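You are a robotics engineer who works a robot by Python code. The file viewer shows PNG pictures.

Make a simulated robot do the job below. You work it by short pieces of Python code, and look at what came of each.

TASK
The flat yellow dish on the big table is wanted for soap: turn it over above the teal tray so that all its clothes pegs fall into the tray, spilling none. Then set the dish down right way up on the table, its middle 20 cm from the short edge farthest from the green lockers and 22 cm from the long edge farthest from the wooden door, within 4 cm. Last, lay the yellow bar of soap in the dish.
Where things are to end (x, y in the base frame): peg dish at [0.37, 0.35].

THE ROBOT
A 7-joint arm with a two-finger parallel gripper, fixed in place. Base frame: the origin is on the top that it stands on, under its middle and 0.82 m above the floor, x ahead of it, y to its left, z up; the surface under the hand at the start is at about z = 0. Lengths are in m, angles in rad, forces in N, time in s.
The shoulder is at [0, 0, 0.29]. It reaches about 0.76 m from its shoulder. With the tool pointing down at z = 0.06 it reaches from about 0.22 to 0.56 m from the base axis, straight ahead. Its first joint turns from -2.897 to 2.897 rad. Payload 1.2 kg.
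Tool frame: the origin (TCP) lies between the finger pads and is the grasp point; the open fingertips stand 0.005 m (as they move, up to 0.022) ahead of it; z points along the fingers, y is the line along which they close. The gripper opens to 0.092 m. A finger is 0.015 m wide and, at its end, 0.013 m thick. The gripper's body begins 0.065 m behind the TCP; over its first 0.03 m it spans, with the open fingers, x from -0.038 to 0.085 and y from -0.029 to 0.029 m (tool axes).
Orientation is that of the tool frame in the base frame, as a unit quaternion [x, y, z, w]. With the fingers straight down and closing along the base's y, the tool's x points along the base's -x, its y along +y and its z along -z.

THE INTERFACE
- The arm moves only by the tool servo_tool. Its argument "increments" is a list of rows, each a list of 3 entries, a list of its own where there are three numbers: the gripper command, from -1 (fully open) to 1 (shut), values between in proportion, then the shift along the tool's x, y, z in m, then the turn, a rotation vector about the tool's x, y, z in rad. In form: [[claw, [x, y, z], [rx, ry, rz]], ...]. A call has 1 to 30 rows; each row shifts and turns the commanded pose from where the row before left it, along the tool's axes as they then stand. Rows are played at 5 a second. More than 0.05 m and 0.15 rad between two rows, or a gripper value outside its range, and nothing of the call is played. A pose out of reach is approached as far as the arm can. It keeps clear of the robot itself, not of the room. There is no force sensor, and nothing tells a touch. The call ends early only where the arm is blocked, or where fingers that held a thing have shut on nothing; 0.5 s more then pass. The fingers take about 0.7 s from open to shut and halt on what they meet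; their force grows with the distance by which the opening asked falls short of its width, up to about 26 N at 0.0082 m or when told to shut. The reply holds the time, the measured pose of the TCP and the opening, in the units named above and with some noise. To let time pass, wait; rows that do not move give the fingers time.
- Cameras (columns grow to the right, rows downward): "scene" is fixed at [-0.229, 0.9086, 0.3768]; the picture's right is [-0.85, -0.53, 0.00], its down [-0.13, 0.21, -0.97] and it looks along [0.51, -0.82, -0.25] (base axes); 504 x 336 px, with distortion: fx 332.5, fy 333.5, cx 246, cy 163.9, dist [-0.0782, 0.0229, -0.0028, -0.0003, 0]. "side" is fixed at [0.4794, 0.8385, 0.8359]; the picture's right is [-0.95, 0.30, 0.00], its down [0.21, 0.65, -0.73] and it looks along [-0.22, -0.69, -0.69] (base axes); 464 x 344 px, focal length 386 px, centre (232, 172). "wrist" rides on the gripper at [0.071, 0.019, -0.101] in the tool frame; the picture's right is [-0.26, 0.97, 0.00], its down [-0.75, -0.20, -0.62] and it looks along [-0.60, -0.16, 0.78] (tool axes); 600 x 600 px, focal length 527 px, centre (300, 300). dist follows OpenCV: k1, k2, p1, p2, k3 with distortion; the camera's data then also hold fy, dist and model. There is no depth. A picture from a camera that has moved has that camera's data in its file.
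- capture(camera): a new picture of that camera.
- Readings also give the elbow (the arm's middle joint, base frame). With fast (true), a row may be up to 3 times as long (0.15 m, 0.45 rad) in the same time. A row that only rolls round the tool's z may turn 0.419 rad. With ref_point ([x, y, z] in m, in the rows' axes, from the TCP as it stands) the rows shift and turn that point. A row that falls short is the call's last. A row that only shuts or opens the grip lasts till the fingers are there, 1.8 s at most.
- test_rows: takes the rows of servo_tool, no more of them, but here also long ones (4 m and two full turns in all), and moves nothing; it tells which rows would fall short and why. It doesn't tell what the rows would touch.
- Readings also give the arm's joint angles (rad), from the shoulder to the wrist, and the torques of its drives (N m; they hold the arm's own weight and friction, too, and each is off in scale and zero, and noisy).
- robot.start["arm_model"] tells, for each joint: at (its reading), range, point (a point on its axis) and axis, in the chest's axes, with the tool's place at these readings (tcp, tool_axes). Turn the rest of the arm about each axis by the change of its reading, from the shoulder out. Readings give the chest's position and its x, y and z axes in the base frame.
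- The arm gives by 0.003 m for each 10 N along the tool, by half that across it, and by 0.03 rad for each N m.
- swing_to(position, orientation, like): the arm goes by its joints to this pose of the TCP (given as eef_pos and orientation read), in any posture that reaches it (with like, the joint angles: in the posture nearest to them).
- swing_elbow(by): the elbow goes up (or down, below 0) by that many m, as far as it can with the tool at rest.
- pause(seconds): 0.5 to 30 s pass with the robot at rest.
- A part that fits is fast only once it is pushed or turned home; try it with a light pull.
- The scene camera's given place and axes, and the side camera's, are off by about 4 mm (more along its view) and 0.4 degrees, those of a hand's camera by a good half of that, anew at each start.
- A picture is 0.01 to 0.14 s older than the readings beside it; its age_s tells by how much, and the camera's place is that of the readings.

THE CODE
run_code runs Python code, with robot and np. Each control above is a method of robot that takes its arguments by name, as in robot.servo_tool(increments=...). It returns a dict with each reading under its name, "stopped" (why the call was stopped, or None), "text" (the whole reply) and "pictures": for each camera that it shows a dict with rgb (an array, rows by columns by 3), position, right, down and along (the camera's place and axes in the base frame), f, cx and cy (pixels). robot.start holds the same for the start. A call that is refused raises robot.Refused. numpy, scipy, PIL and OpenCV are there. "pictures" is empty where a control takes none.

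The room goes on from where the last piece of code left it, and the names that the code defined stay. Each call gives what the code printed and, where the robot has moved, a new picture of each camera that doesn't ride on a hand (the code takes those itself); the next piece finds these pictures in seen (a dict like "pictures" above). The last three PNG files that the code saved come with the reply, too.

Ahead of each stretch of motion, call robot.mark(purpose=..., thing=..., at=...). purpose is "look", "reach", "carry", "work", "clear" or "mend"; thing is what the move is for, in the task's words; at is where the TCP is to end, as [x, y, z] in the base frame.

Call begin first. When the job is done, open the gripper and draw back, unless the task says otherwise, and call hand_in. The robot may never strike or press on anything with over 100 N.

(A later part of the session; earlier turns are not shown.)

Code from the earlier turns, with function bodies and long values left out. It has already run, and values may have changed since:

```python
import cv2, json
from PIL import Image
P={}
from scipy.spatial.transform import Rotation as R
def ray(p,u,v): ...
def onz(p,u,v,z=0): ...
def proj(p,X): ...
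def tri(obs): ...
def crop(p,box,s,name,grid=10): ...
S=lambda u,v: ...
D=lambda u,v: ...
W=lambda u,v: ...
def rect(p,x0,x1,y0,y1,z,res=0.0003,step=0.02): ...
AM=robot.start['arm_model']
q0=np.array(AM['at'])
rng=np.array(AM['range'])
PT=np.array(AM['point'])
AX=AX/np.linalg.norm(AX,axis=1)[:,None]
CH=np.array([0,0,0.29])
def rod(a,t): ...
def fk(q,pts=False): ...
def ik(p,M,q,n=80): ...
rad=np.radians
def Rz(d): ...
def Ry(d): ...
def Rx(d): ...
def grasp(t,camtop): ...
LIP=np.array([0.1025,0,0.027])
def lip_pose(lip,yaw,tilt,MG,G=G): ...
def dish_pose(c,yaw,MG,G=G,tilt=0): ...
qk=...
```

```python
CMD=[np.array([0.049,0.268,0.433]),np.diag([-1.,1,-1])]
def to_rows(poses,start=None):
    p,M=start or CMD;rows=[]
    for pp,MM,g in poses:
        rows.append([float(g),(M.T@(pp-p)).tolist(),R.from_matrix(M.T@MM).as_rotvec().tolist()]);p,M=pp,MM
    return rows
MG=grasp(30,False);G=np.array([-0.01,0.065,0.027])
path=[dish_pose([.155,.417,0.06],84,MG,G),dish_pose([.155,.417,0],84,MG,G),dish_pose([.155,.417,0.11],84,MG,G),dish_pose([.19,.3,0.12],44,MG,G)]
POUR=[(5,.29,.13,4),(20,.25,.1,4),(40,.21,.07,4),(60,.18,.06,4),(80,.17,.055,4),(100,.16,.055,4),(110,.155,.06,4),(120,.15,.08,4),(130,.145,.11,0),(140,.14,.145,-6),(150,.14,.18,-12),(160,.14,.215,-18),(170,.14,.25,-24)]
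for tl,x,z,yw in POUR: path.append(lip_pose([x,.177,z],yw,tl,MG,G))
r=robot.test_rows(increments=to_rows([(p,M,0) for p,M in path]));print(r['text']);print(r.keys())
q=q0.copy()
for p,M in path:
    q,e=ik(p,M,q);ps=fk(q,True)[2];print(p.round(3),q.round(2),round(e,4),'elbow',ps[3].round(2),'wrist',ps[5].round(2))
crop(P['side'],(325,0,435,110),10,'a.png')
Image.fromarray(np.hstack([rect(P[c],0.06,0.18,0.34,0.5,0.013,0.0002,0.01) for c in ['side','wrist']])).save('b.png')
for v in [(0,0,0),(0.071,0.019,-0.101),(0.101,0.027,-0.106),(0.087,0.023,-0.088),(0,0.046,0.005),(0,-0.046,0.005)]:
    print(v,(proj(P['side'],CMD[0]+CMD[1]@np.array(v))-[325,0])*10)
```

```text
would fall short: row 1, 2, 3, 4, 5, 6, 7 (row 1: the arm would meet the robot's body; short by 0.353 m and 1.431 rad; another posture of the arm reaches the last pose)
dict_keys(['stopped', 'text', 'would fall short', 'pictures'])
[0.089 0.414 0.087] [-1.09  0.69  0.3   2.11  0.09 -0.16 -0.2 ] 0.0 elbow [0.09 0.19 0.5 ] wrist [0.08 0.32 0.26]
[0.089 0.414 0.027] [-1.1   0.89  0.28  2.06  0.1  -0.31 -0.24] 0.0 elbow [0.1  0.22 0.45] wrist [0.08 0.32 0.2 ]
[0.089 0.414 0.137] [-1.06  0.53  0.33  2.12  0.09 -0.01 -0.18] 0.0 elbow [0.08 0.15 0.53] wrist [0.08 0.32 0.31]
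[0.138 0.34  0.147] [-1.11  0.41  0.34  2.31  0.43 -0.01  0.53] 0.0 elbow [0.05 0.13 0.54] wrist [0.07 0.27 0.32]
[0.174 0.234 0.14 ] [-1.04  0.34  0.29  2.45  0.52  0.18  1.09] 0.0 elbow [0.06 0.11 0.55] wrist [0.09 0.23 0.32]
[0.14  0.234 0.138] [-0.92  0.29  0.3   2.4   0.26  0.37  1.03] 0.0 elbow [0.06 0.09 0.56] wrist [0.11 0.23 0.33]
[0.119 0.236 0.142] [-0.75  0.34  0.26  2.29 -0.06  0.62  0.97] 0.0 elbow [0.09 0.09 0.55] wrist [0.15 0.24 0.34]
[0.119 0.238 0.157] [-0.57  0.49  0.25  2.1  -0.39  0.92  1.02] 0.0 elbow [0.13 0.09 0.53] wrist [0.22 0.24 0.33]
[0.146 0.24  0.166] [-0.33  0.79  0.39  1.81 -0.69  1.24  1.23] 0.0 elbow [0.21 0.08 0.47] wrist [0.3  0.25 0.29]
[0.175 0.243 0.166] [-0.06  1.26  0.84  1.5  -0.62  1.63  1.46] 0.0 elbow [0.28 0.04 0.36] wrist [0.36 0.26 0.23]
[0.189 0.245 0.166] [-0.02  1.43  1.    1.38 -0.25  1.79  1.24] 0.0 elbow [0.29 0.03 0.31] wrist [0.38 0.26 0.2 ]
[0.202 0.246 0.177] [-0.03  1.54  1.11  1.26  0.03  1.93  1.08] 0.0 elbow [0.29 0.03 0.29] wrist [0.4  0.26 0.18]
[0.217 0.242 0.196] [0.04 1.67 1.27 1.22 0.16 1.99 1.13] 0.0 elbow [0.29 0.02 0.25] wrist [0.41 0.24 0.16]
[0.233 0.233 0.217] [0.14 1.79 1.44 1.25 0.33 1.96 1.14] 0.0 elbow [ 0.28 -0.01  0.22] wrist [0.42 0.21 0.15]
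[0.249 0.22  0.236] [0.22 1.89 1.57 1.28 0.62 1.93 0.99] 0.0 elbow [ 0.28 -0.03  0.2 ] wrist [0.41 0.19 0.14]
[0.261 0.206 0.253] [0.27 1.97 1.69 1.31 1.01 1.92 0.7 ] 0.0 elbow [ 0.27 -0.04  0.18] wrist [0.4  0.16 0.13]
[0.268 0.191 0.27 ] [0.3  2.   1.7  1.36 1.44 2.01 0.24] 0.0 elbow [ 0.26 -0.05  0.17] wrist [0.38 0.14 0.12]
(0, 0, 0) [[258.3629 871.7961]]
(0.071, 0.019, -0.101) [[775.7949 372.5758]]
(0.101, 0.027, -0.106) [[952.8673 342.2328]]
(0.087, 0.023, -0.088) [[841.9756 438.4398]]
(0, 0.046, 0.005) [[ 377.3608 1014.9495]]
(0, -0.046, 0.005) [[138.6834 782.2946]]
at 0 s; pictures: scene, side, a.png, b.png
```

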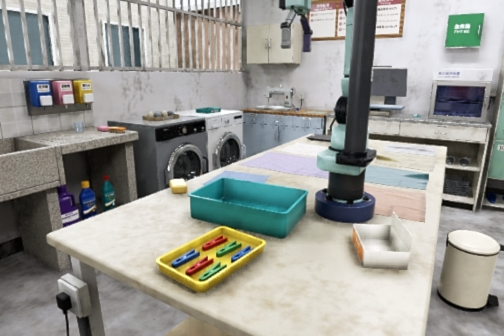

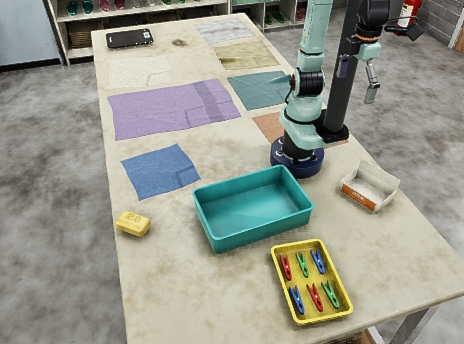

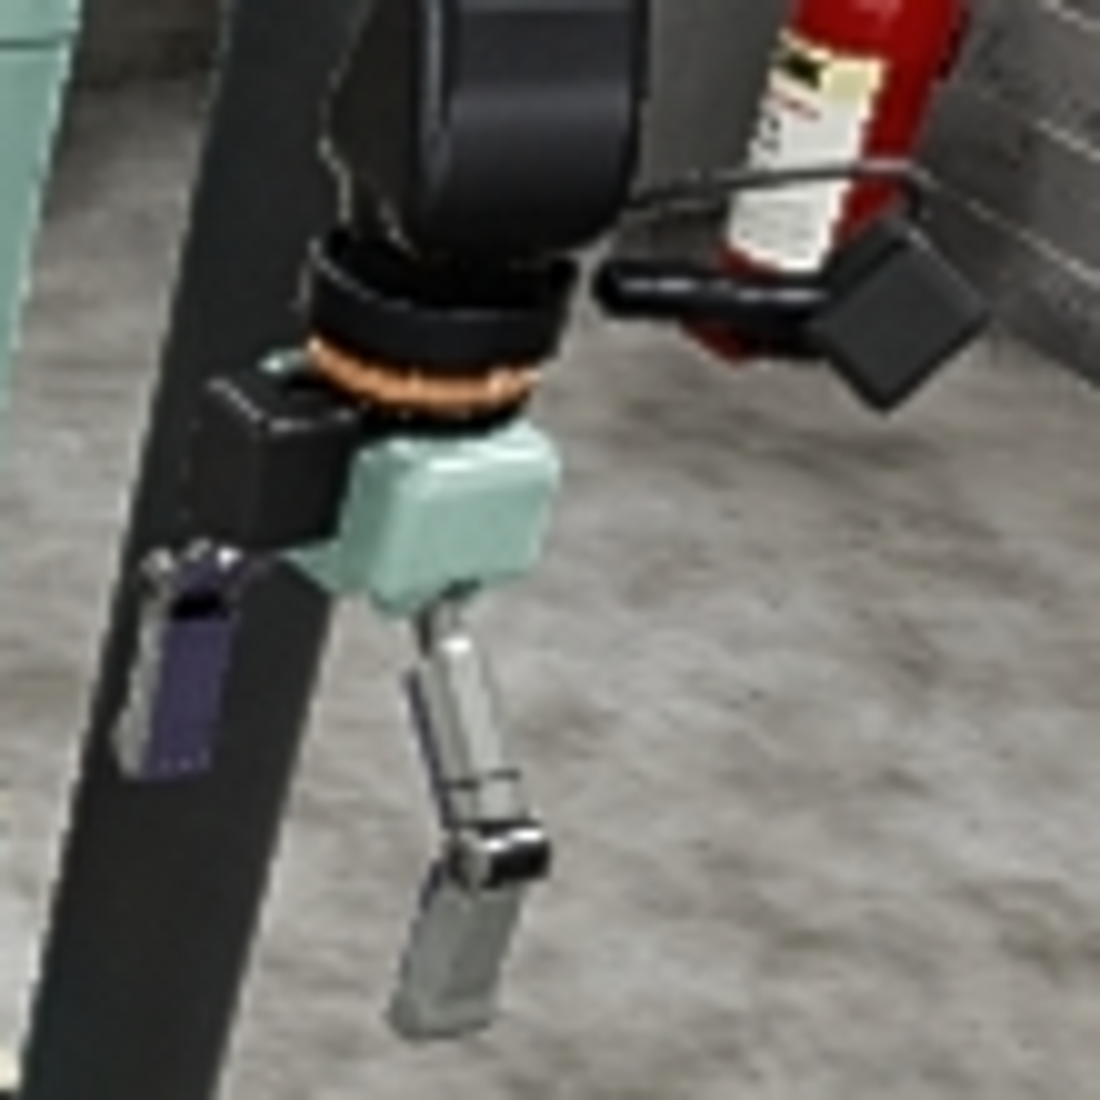

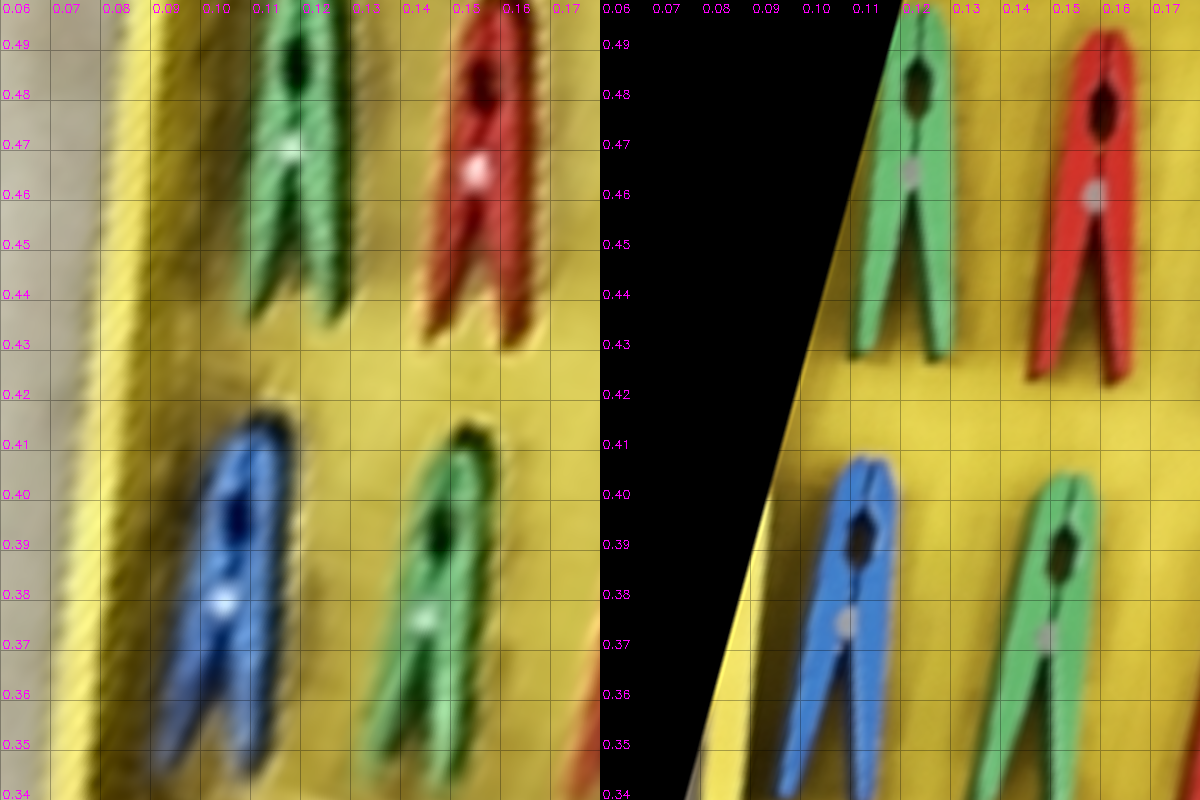

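```python
def T(path,start=None):
    r=robot.test_rows(increments=to_rows([(x[0],x[1],0) for x in path],start));return r['text']
def slerp(M0,M1,s): return M0@R.from_rotvec(s*R.from_matrix(M0.T@M1).as_rotvec()).as_matrix()
for via,s in [([.1,.36,.33],.4),([.12,.36,.33],.4),([.14,.38,.3],.5),([.1,.4,.25],.6),([.18,.38,.3],.7)]:
    v=(np.array(via),slerp(CMD[1],path[0][1],s))
    print(via,T([v]+path))
```

```text
[0.1, 0.36, 0.33] would fall short: row 1, 2, 3, 4, 5, 6, 7, 8 (row 1: the arm would meet the robot's body; short by 0.118 m and 0.489 rad; another posture of the arm reaches the last pose)
[0.12, 0.36, 0.33] would fall short: row 1, 2, 3, 4, 5, 6, 7, 8 (row 1: the arm would meet the robot's body; short by 0.119 m and 0.471 rad; another posture of the arm reaches the last pose)
[0.14, 0.38, 0.3] would fall short: row 1, 2, 3, 4, 5, 6, 7, 8 (row 1: the arm would meet the robot's body; short by 0.158 m and 0.611 rad; another posture of the arm reaches the last pose)
[0.1, 0.4, 0.25] would fall short: row 1, 2, 3, 4, 5, 6, 7, 8 (row 1: the arm would meet the robot's body; short by 0.204 m and 0.803 rad; another posture of the arm reaches the last pose)
[0.18, 0.38, 0.3] every row is in reach
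at 0 s; pictures: scene, side
```

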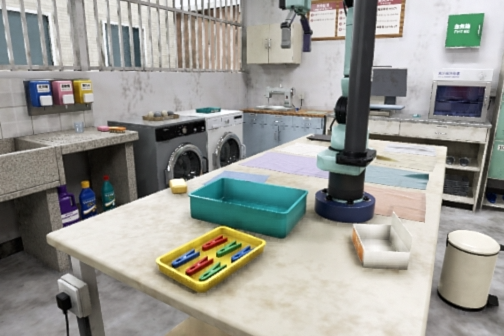

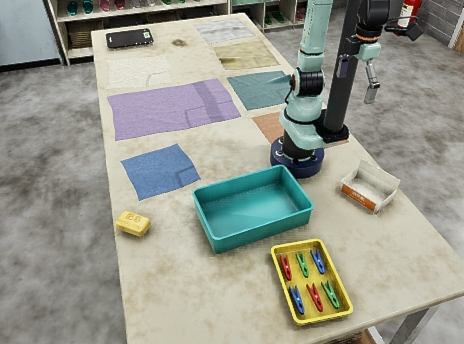

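```python
from scipy.interpolate import PchipInterpolator, CubicSpline
gw=lambda w:float(np.clip(1-2*w/0.092,-1,1))
def bez(pts,s):
    pts=[np.array(p,float) for p in pts]
    while len(pts)>1: pts=[a*(1-s)+b*s for a,b in zip(pts[:-1],pts[1:])]
    return pts[0]
sm=lambda s,a=0,b=1:(lambda u:u*u*(3-2*u))(np.clip((s-a)/(b-a),0,1))
def sample(f,v=0.04,w=0.13,ein=2.5,eout=2.5):
    ss=np.linspace(0,1,301);ps=[f(s) for s in ss]
    d=[max(np.linalg.norm(b[0]-a[0])/(v(s) if callable(v) else v),R.from_matrix(a[1].T@b[1]).magnitude()/(w(s) if callable(w) else w),1e-6) for s,a,b in zip(ss,ps[:-1],ps[1:])]
    L=np.r_[0,np.cumsum(d)];n=int(np.ceil(L[-1]+(ein+eout)/2))
    tt=np.linspace(0,n,n*50+1);vel=np.minimum(1,np.minimum((tt+1e-6)/max(ein,1e-9),(n-tt+1e-6)/max(eout,1e-9)))
    c=np.r_[0,np.cumsum((vel[1:]+vel[:-1])/2)];c=c/c[-1]*L[-1]
    return [f(s) for s in np.interp(c[50::50],L,ss)]
LAST={}
def play(poses):
    global LAST
    for i in range(0,len(poses),30):
        ch=poses[i:i+30];r=robot.servo_tool(increments=to_rows(ch));LAST=r
        CMD[0],CMD[1]=ch[-1][0].copy(),ch[-1][1].copy()
        if r['stopped']: print('STOPPED',r['text']);return False
    M=R.from_quat(r['orientation']).as_matrix()
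    print('t',r['time_s'],'pos',r['eef_pos'],'err',np.array(r['eef_pos'])-CMD[0],'rot err',R.from_matrix(M@CMD[1].T).as_rotvec(),'w',r['gripper_width'],'q',r['joint angles'],'elbow',r['elbow'])
    return True
MG=Rx(-3)@grasp(30,False)   # hand leans 3 deg outward, with the wall's flare
G=np.array([-0.012,0.065,0.027])
print(MG)
pre=dish_pose([.155,.416,0.055],84,MG,G)
for c1,c2 in [([.16,.33,.41],[.11,.41,.22]),([.2,.33,.41],[.11,.41,.22]),([.2,.33,.41],[.14,.41,.22]),([.24,.33,.41],[.14,.41,.22])]:
    f=lambda s:(bez([CMD[0],c1,c2,pre[0]],s),slerp(CMD[1],pre[1],sm(s,0,0.95)),gw(0.092+(0.018-0.092)*sm(s,0.1,0.8)))
    ps=sample(f)
    rest=[dish_pose([.155,.417,0],84,MG,G),dish_pose([.155,.417,0.11],84,MG,G),dish_pose([.19,.3,0.12],44,MG,G)]+[lip_pose([x,.177,z],yw,tl,MG,G) for tl,x,z,yw in POUR[::2]]
    print(c1,c2,len(ps),T(ps),'|',T(ps[2::4]+ps[-1:]+rest+[lip_pose([.2,.2,.14],-10,110,MG,G),lip_pose([.33,.27,.13],-5,45,MG,G),dish_pose([.372,.362,0.1],-5,MG,G),dish_pose([.372,.362,0.0],-5,MG,G)]))
```

```text
[[-0.866   0.      0.5   ]
 [-0.0262  0.9986 -0.0453]
 [-0.4993 -0.0523 -0.8648]]
[0.16, 0.33, 0.41] [0.11, 0.41, 0.22] 17 would fall short: row 3 (row 3: the arm would meet the robot's body; short by 0.007 m and 0.017 rad; another posture of the arm reaches the last pose) | would fall short: row 1, 2, 3, 4, 5, 6, 7, 8, 9 (row 1: the arm can't take that pose from this posture; short by 0.019 m and 0.035 rad; another posture of the arm reaches the last pose)
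[0.2, 0.33, 0.41] [0.11, 0.41, 0.22] 17 would fall short: row 4 (row 4: the arm would meet the robot's body; short by 0.025 m and 0.105 rad; another posture of the arm reaches the last pose) | would fall short: row 2 (row 2: the arm would meet the robot's body; short by 0.084 m and 0.454 rad; another posture of the arm reaches the last pose)
[0.2, 0.33, 0.41] [0.14, 0.41, 0.22] 17 would fall short: row 4 (row 4: the arm would meet the robot's body; short by 0.004 m and 0.017 rad; another posture of the arm reaches the last pose) | would fall short: row 2 (row 2: the arm would meet the robot's body; short by 0.085 m and 0.436 rad; another posture of the arm reaches the last pose)
[0.24, 0.33, 0.41] [0.14, 0.41, 0.22] 18 would fall short: row 6 (row 6: the arm would meet the robot's body; short by 0.02 m and 0.105 rad; another posture of the arm reaches the last pose) | would fall short: row 2 (row 2: the arm would meet the robot's body; short by 0.043 m and 0.209 rad; another posture of the arm reaches the last pose)
at 0 s; pictures: scene, side
```

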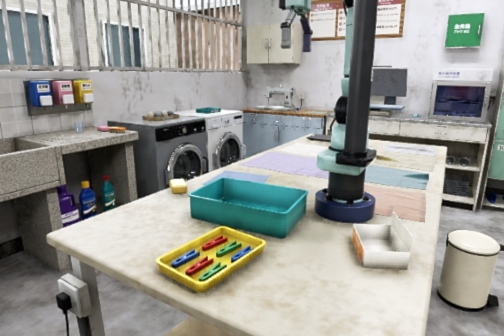

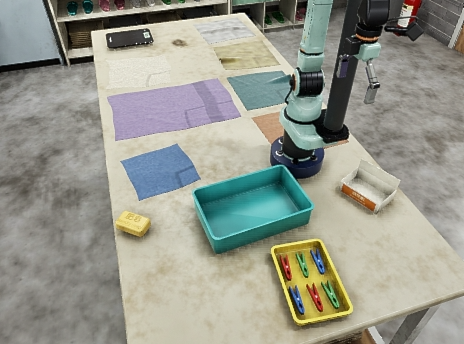

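```python
for d in [(.05,0,0),(.1,0,0),(.2,0,0),(0,.05,0),(0,.1,0),(0,0,-.05),(0,0,-.15),(.1,.1,0),(.1,0,-.1),(.1,.05,-.1),(.1,.1,-.1),(.13,.11,-.13),(.1,-.05,-.1),(.05,0,-.1)]:
    print(d,T([(CMD[0]+d,CMD[1])]),'|',T([(CMD[0]+np.array(d)*k/6,CMD[1]) for k in range(1,7)]))
```

```text
(0.05, 0, 0) every row is in reach | every row is in reach
(0.1, 0, 0) every row is in reach | every row is in reach
(0.2, 0, 0) every row is in reach | every row is in reach
(0, 0.05, 0) every row is in reach | every row is in reach
(0, 0.1, 0) every row is in reach | every row is in reach
(0, 0, -0.05) every row is in reach | every row is in reach
(0, 0, -0.15) every row is in reach | every row is in reach
(0.1, 0.1, 0) every row is in reach | every row is in reach
(0.1, 0, -0.1) every row is in reach | every row is in reach
(0.1, 0.05, -0.1) every row is in reach | every row is in reach
(0.1, 0.1, -0.1) every row is in reach | every row is in reach
(0.13, 0.11, -0.13) every row is in reach | every row is in reach
(0.1, -0.05, -0.1) every row is in reach | every row is in reach
(0.05, 0, -0.1) every row is in reach | every row is in reach
at 0 s; pictures: scene, side
```

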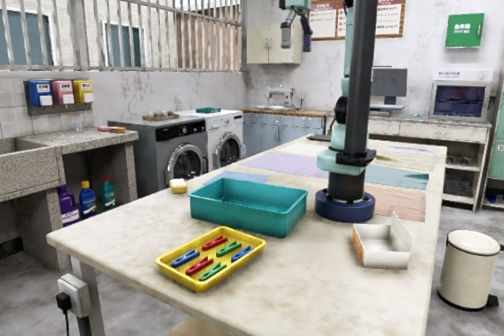

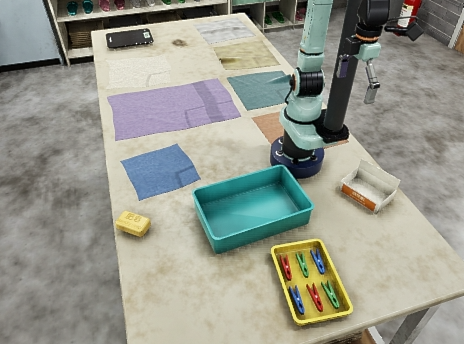

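```python
rest=[dish_pose([.155,.417,0],84,MG,G),dish_pose([.16,.41,0.11],80,MG,G),dish_pose([.21,.3,0.12],44,MG,G)]+[lip_pose([x,.177,z],yw,tl,MG,G) for tl,x,z,yw in POUR[::2]]
for c1,c2 in [([.16,.33,.41],[.11,.41,.22]),([.16,.33,.36],[.11,.41,.22]),([.2,.33,.36],[.12,.41,.22]),([.12,.36,.36],[.1,.41,.22])]:
  for a in (0.1,0.2,0.3):
    f=lambda s:(bez([CMD[0],c1,c2,pre[0]],s),slerp(CMD[1],pre[1],sm(s,a,1)),gw(0.092+(0.018-0.092)*sm(s,0.1,0.8)))
    ps=sample(f,v=0.045,w=0.14)
    print(c1,c2,a,len(ps),T((ps+rest)[:30]))
```

```text
[0.16, 0.33, 0.41] [0.11, 0.41, 0.22] 0.1 16 would fall short: row 4 (row 4: the arm would meet the robot's body; short by 0.015 m and 0.07 rad; another posture of the arm reaches the last pose)
[0.16, 0.33, 0.41] [0.11, 0.41, 0.22] 0.2 17 every row is in reach
[0.16, 0.33, 0.41] [0.11, 0.41, 0.22] 0.3 17 every row is in reach
[0.16, 0.33, 0.36] [0.11, 0.41, 0.22] 0.1 16 every row is in reach
[0.16, 0.33, 0.36] [0.11, 0.41, 0.22] 0.2 17 every row is in reach
[0.16, 0.33, 0.36] [0.11, 0.41, 0.22] 0.3 17 every row is in reach
[0.2, 0.33, 0.36] [0.12, 0.41, 0.22] 0.1 16 every row is in reach
[0.2, 0.33, 0.36] [0.12, 0.41, 0.22] 0.2 17 every row is in reach
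[0.2, 0.33, 0.36] [0.12, 0.41, 0.22] 0.3 18 every row is in reach
[0.12, 0.36, 0.36] [0.1, 0.41, 0.22] 0.1 16 every row is in reach
[0.12, 0.36, 0.36] [0.1, 0.41, 0.22] 0.2 17 every row is in reach
[0.12, 0.36, 0.36] [0.1, 0.41, 0.22] 0.3 17 every row is in reach
at 0 s; pictures: scene, side
```

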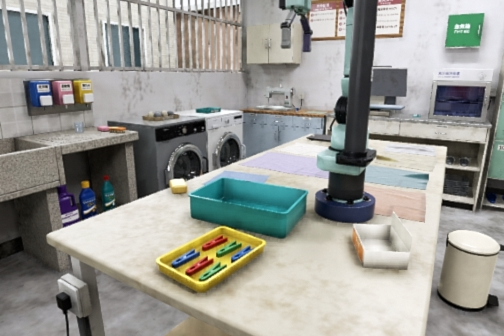

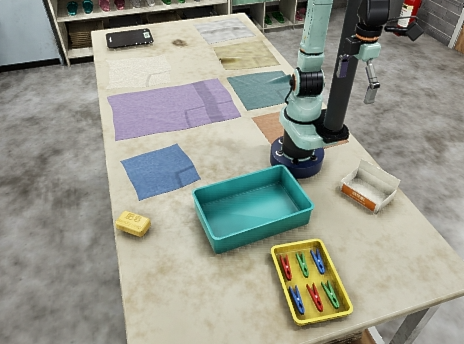

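```python
c1,c2=[.14,.35,.36],[.1,.41,.22]
p0,M0=CMD[0].copy(),CMD[1].copy()
f=lambda s:(bez([p0,c1,c2,pre[0]],s),slerp(M0,pre[1],sm(s,0.17,1)),gw(0.092+(0.018-0.092)*sm(s,0.1,0.8)))
ps=sample(f,v=0.045,w=0.14)
back=[lip_pose([.2,.2,.14],-10,110,MG,G),lip_pose([.33,.27,.13],-5,45,MG,G),dish_pose([.372,.362,0.1],-5,MG,G),dish_pose([.372,.362,0.0],-5,MG,G)]
t1=T(ps);t2=T(ps[1::2]+ps[-1:]+rest+back);print(t1,t2)
if t1.startswith('every') and t2.startswith('every'):
    robot.mark(purpose='reach',thing='flat yellow dish',at=dish_pose([.155,.416,0],84,MG,G)[0].tolist())
    play(ps)
    W1=robot.capture(camera='wrist')['pictures']['wrist']
    crop(W1,(0,0,600,600),2,'a.png')
    S1=robot.capture(camera='scene')['pictures']['scene'];crop(S1,(150,100,350,300),6,'b.png')
    D1=robot.capture(camera='side')['pictures']['side'];crop(D1,(240,150,430,340),6,'c.png')
```

```text
every row is in reach every row is in reach
t 4.0 pos [0.0869, 0.4088, 0.0817] err [-0.0022 -0.0021 -0.0003] rot err [ 0.0021 -0.0003 -0.0001] w 0.018 q [-1.311, 0.677, 0.052, 2.135, 0.014, -0.195, -0.14] elbow [0.0517, 0.1979, 0.4931]
at 4 s; pictures: scene, side, a.png, b.png, c.png
```

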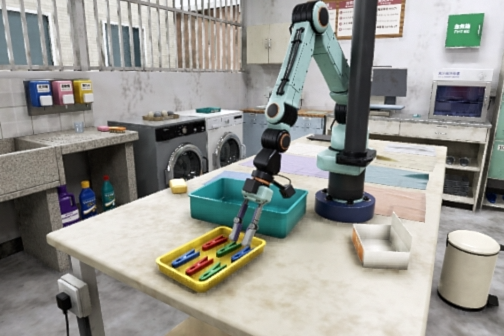

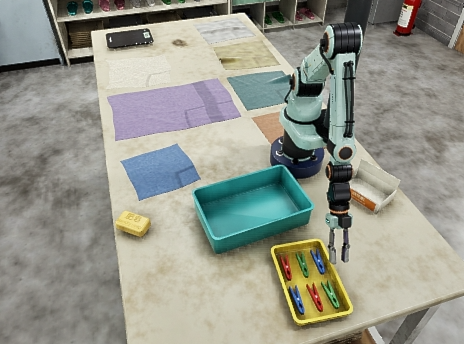

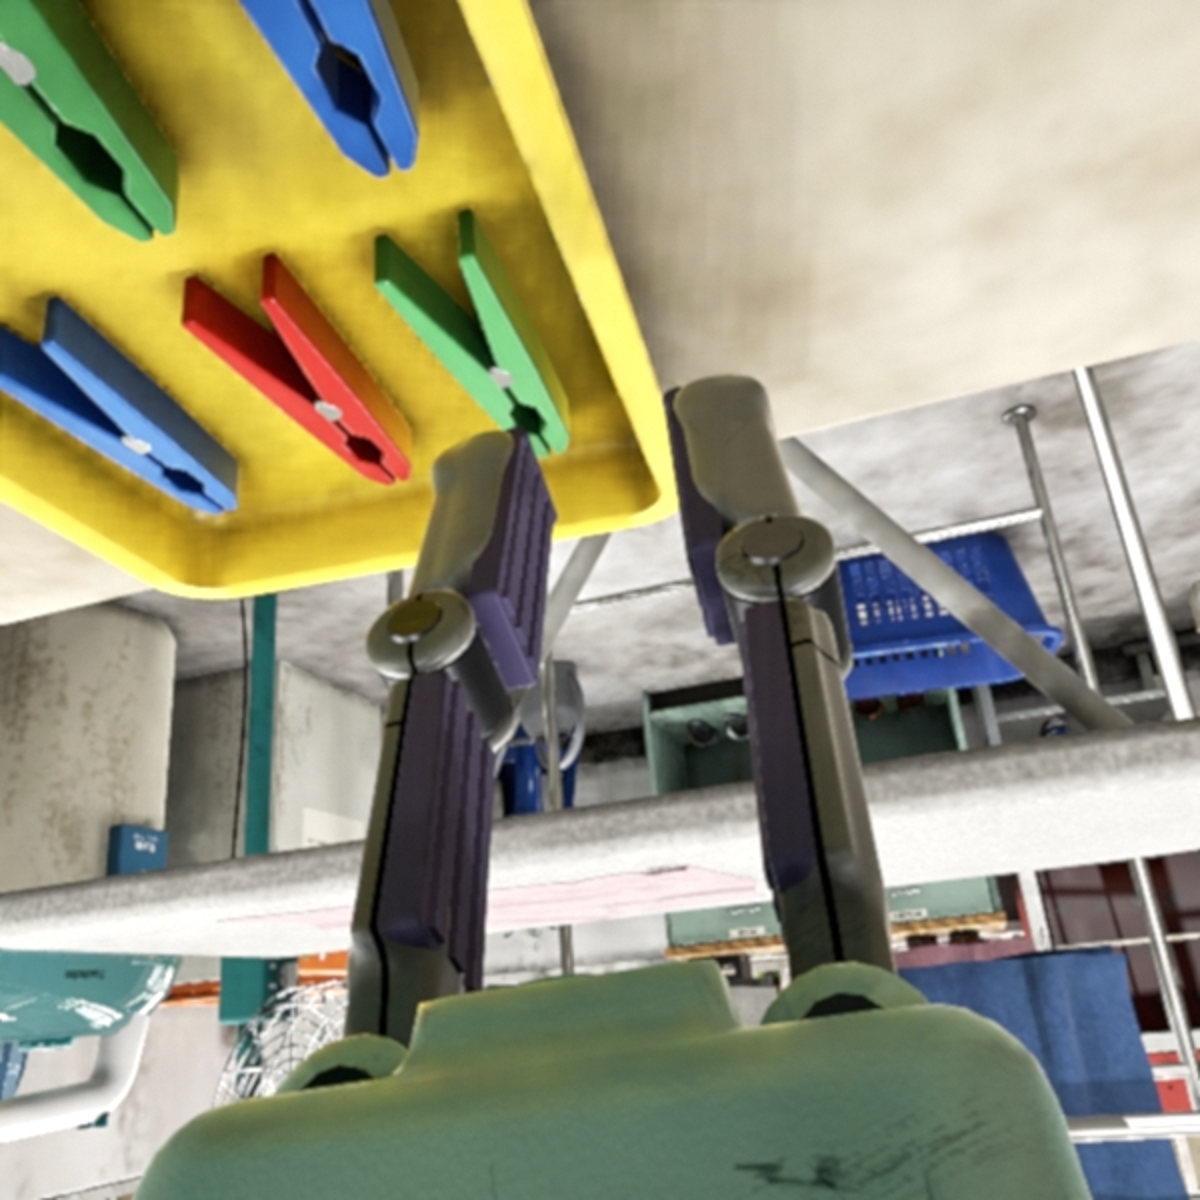

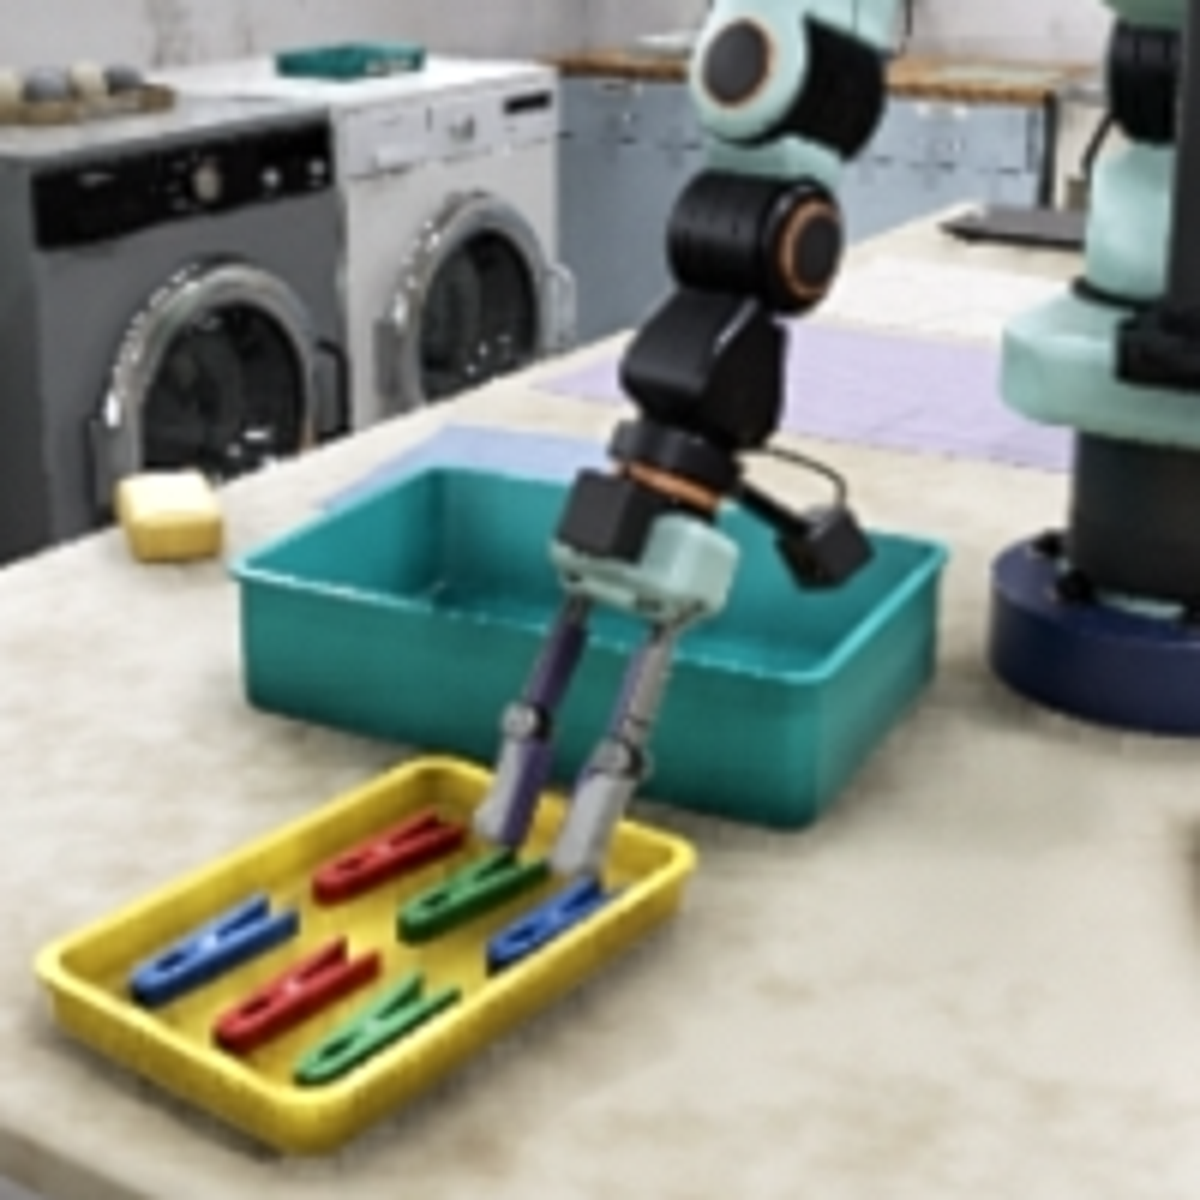

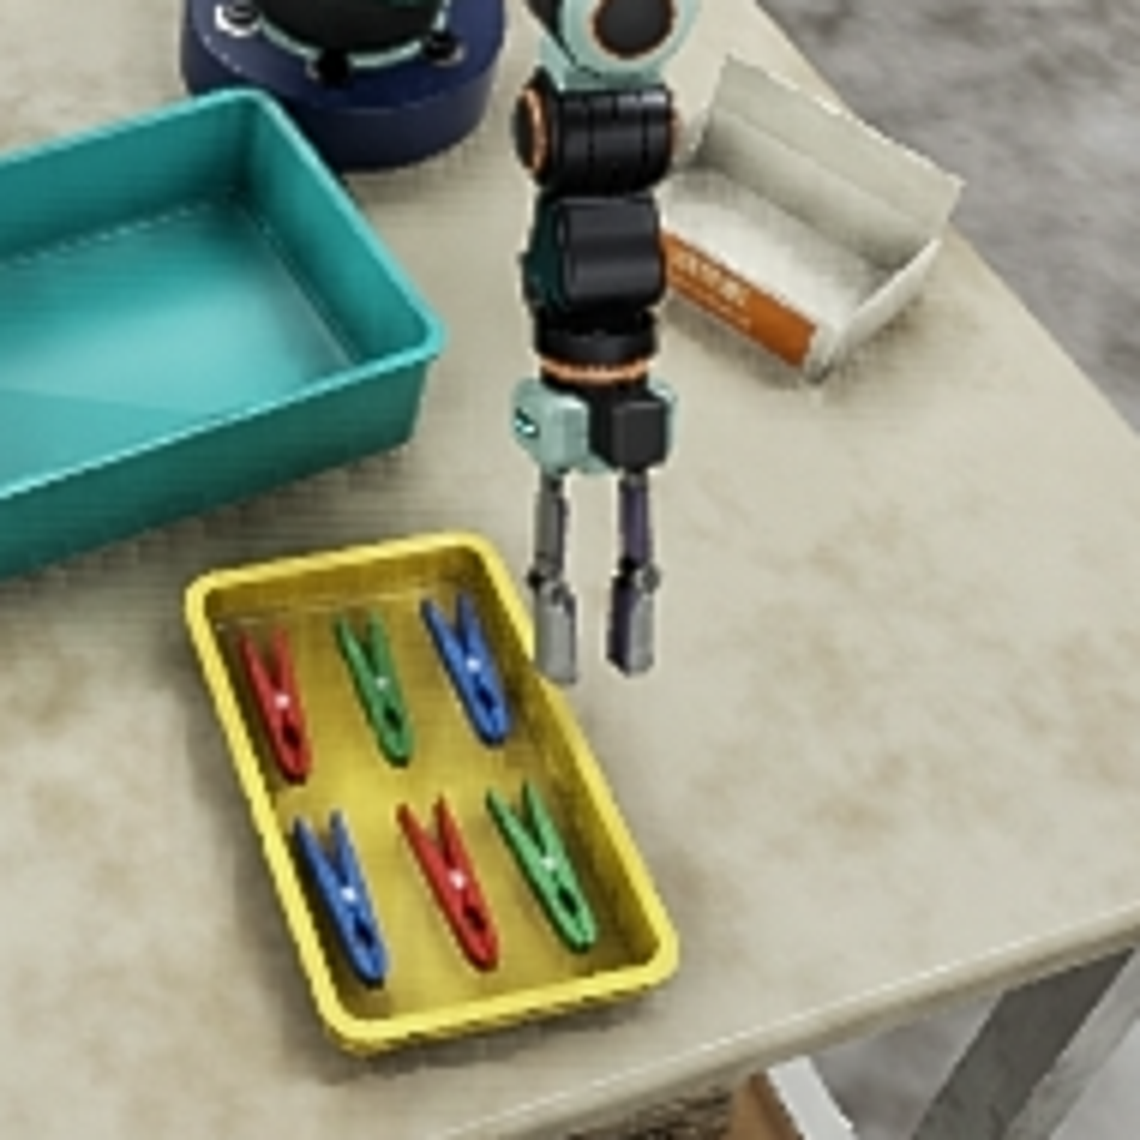

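```python
rs=[robot.capture(camera='wrist') for i in range(5)]
print(rs[0].keys())
for r in rs: print(r.get('eef_pos'),r['pictures']['wrist']['position'])
W1=rs[-1]['pictures']['wrist']
w1=lambda u,v:(W1,u/2,v/2); s1=lambda u,v:(S1,150+u/6,100+v/6); d1=lambda u,v:(D1,240+u/6,150+v/6); w0=lambda u,v:(P['wrist'],350+u/6,v/6)
for n,o in [('green pin',[w1(501,375),w0(1132,82),d1(549,860)]),('red pin',[w1(328,410),w0(1098,348),d1(457,880)]),('blue pin',[w1(136,444),w0(1055,627),d1(349,893)])]:
    print(n,tri(o[:2]),tri(o))
print('corner',tri([w1(185,592),w0(1425,735),d1(345,1035),s1(35,962)]))
p,M=np.array(LAST['eef_pos']),R.from_quat(LAST['orientation']).as_matrix()
# fingertip corner on pad planes
for uv,y in [((520,428),-0.009),((668,390),0.009)]:
    o,d=ray(*w1(*uv));o=M.T@(o-p);d=M.T@d;print('tip',o+d*(0.0075-o[0])/d[0])
for uv in [(460,0),(540,200),(620,400),(527,0),(597,200),(665,400)]:
    print(uv,[onz(*w1(*uv),z)[:2] for z in (0.024,0.027,0.03)])
Image.fromarray(np.hstack([rect(W1,0.06,0.18,0.37,0.54,z,0.0002,0.01) for z in [0.027,0.013]])).save('a.png')
print(dish_pose([.155,.416,0],84,MG,G)[0])
print('cam',W1['position'],(proj(S1,W1['position'])-[150,100])*6)
for uv in [(875,555),(810,590),(850,510),(778,545)]:
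    o,d=ray(*s1(*uv));print(uv,[o+d*(x-o[0])/d[0] for x in (0.035,0.05,0.065)])
```

```text
dict_keys(['stopped', 'text', 'taken', 'pictures'])
None [0.0545 0.3001 0.1325]
None [0.0545 0.3001 0.1325]
None [0.0545 0.3001 0.1325]
None [0.0545 0.3001 0.1325]
None [0.0545 0.3001 0.1325]
green pin (array([0.1221, 0.4657, 0.0126]), [0.0, 0.0]) (array([0.1207, 0.467 , 0.0126]), [0.0019, 0.0019, 0.0038])
red pin (array([0.1586, 0.4608, 0.0132]), [0.0, 0.0]) (array([0.1579, 0.463 , 0.012 ]), [0.0017, 0.0021, 0.0037])
blue pin (array([0.2008, 0.4543, 0.0133]), [0.0001, 0.0001]) (array([0.1999, 0.4557, 0.0128]), [0.0015, 0.0018, 0.0034])
corner (array([0.23  , 0.5102, 0.0239]), [0.0036, 0.0013, 0.0051, 0.0038])
tip [ 0.0075 -0.0094  0.0206]
tip [0.0075 0.0104 0.0211]
(460, 0) [array([0.0894, 0.3795]), array([0.0884, 0.3773]), array([0.0874, 0.3751])]
(540, 200) [array([0.0929, 0.4124]), array([0.0918, 0.4093]), array([0.0908, 0.4062])]
(620, 400) [array([0.0988, 0.4676]), array([0.0976, 0.4629]), array([0.0964, 0.4583])]
(527, 0) [array([0.0823, 0.3825]), array([0.0816, 0.3802]), array([0.0808, 0.3779])]
(597, 200) [array([0.0854, 0.4158]), array([0.0846, 0.4126]), array([0.0837, 0.4094])]
(665, 400) [array([0.091 , 0.4715]), array([0.09  , 0.4667]), array([0.089, 0.462])]
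[0.0891 0.4109 0.027 ]
cam [0.0545 0.3001 0.1325] [[810.0289 576.059 ]]
(875, 555) [array([0.035 , 0.2884, 0.1405]), array([0.05  , 0.2531, 0.127 ]), array([0.065 , 0.2179, 0.1136])]
(810, 590) [array([0.035 , 0.3416, 0.1443]), array([0.05  , 0.3094, 0.1311]), array([0.065 , 0.2772, 0.1179])]
(850, 510) [array([0.035 , 0.3116, 0.1637]), array([0.05  , 0.2777, 0.1516]), array([0.065 , 0.2438, 0.1395])]
(778, 545) [array([0.035 , 0.3667, 0.1675]), array([0.05  , 0.3359, 0.1556]), array([0.065 , 0.3051, 0.1437])]
at 4 s; pictures: a.png
```

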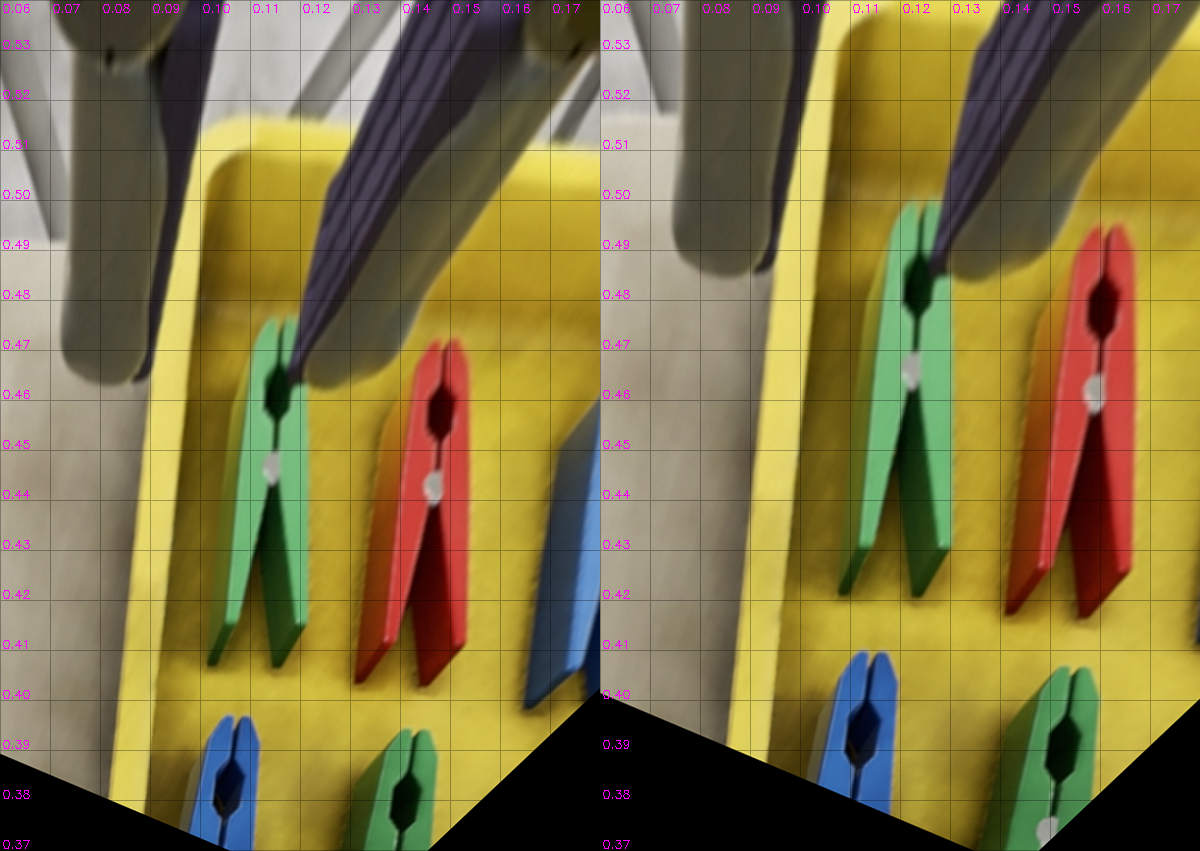

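```python
p0,M0=CMD[0].copy(),CMD[1].copy()
p1=p0+[0.0006,0.0008,-0.0537]
ps=sample(lambda s:(p0+(p1-p0)*s,M0,gw(0.018)),v=0.018,ein=2,eout=3)
play(ps+[(p1,M0,1.0)])
def look(sbox=(130,60,370,300),dbox=(180,110,410,340)):
    global WW,SS,DD
    WW=robot.capture(camera='wrist')['pictures']['wrist'];crop(WW,(0,0,600,600),2,'a.png')
    SS=robot.capture(camera='scene')['pictures']['scene'];crop(SS,sbox,5,'b.png')
    DD=robot.capture(camera='side')['pictures']['side'];crop(DD,dbox,5,'c.png')
look();W2=WW;R2=LAST
```

```text
t 6.3 pos [0.089, 0.4115, 0.0278] err [-0.0007 -0.0002 -0.0005] rot err [0.0009 0.0039 0.0009] w 0.0033 q [-1.302, 0.86, 0.054, 2.084, 0.012, -0.328, -0.15] elbow [0.0602, 0.231, 0.4563]
at 6 s; pictures: scene, side, a.png, b.png, c.png
```

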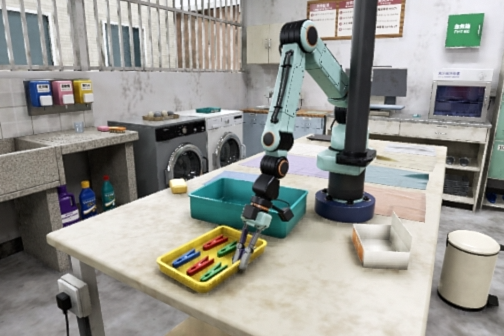

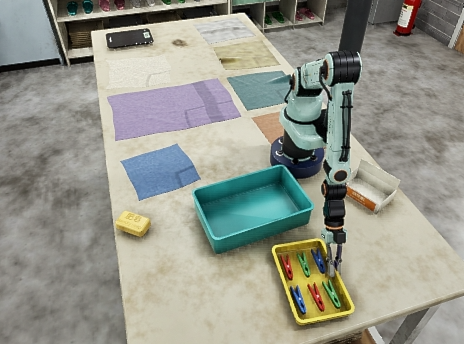

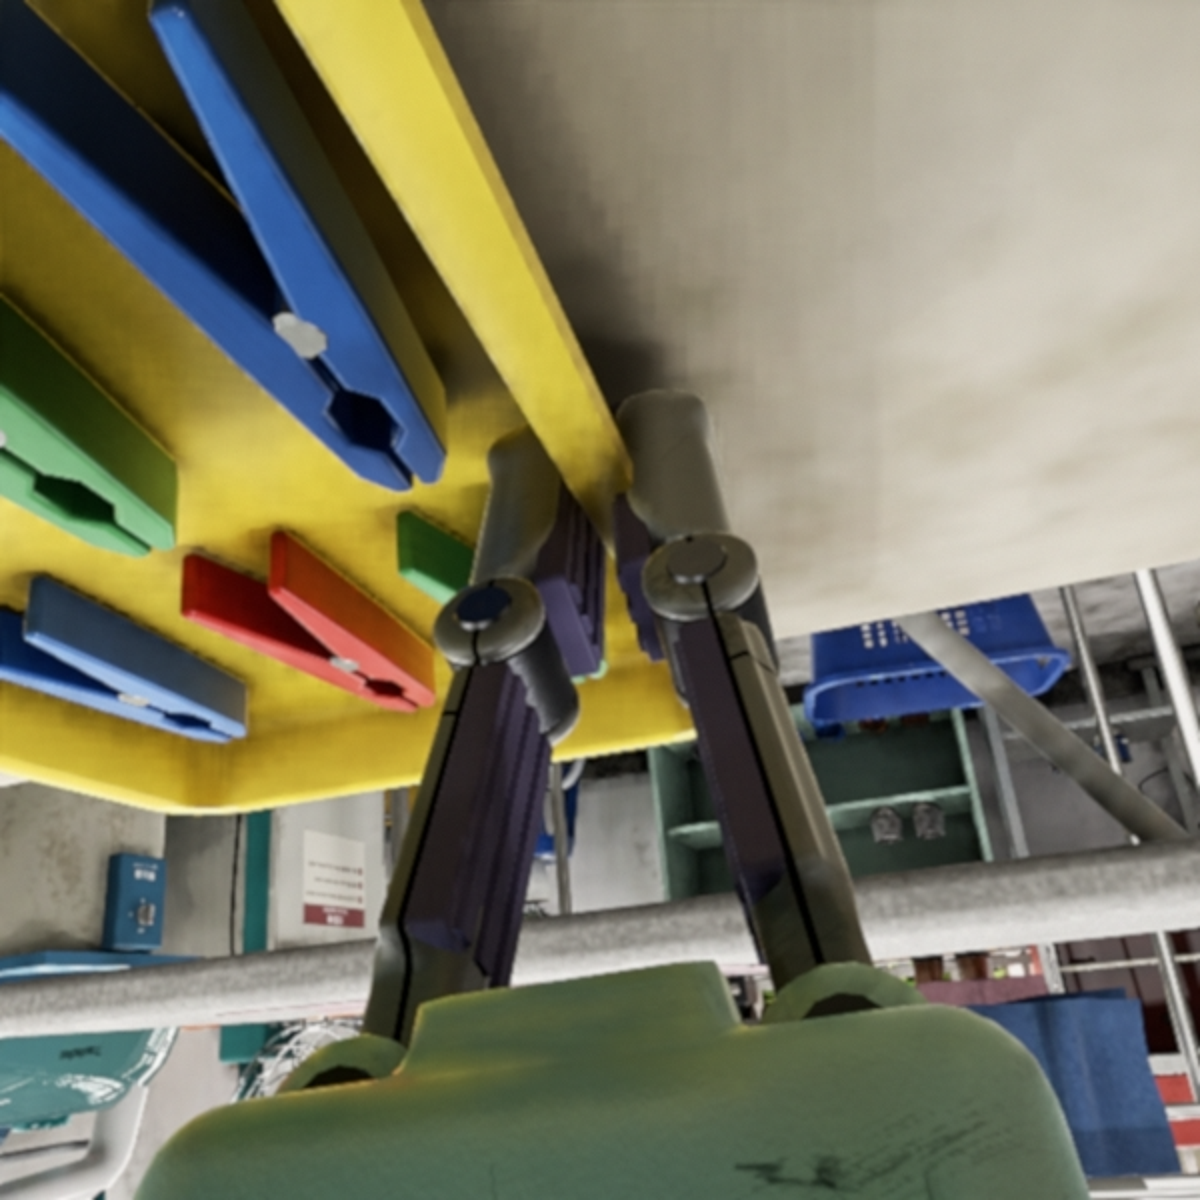

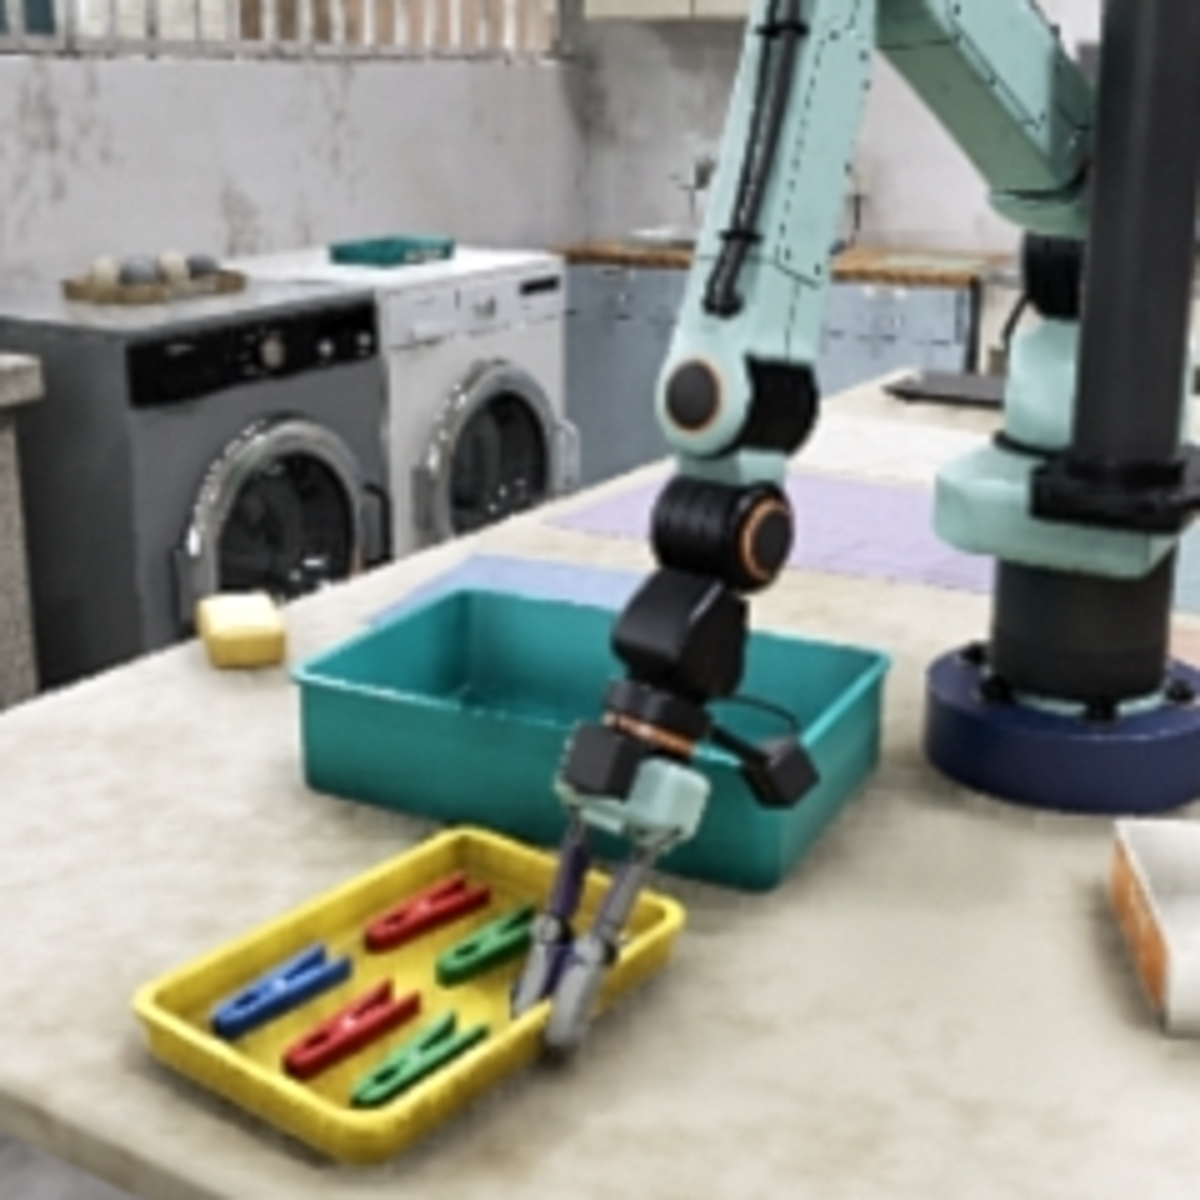

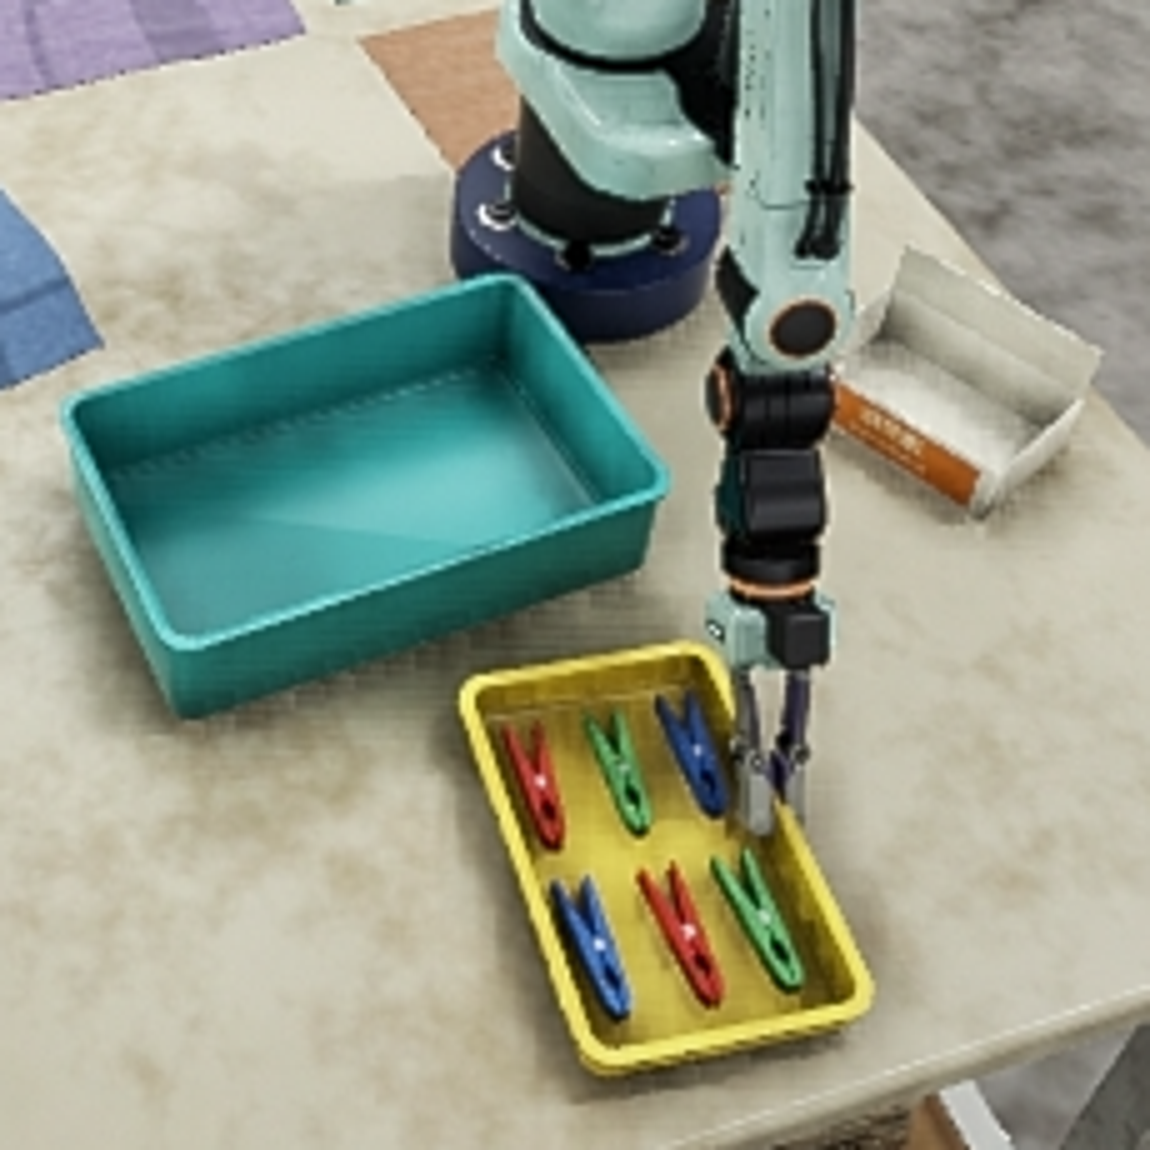

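```python
print('corner',tri([w1(185,592),(W2,195/2,812/2),w0(1425,735)]))
for n,uv in [('red pin',(343,665)),('blue pin',(133,699)),('near blue pin',(300,335))]: print(n,onz(W2,uv[0]/2,uv[1]/2,0.013))
p0,M0=CMD[0].copy(),CMD[1].copy();PG=p0.copy()
p1=p0+[0.012,-0.004,0.105]
robot.mark(purpose='carry',thing='flat yellow dish with its clothes pegs',at=[0.175,0.235,0.14])
ps=sample(lambda s:(bez([p0,p0+[0,0,.06],p1],s),Rz(-6*s*s)@M0,1.0),v=0.025,ein=3,eout=2)
print(T(ps));play(ps)
look();W3=WW;R3=LAST
```

```text
corner (array([0.2296, 0.5086, 0.0237]), [0.0026, 0.0024, 0.0006])
red pin [0.1601 0.4661 0.013 ]
blue pin [0.2047 0.4613 0.013 ]
near blue pin [0.1086 0.3758 0.013 ]
every row is in reach
STOPPED time_s: 8.2
eef_pos: [0.1011, 0.4052, 0.1331]
orientation: [-0.613, 0.746, 0.142, 0.218]
gripper_width: 0.0001
joint angles: [-1.295, 0.511, 0.073, 2.152, 0.077, -0.047, -0.045]
joint torques: [-0.53, -8.0, 0.31, -2.72, 0.11, -0.29, 0.05]
elbow: [0.0428, 0.1616, 0.5291]
joints allow a turn about the tool's z of: [3.142, -0.524]
chest position: [-0.0, -0.0001, 0.2895]
chest axes: [[1.0, 0.0, 0.0], [0.0, 1.0, 0.0], [0.0, 0.0, 1.0]]
stopped in row 7: the held thing left the tool; the commanded pose is now the measured one
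at 8 s; pictures: scene, side, a.png, b.png, c.png
```

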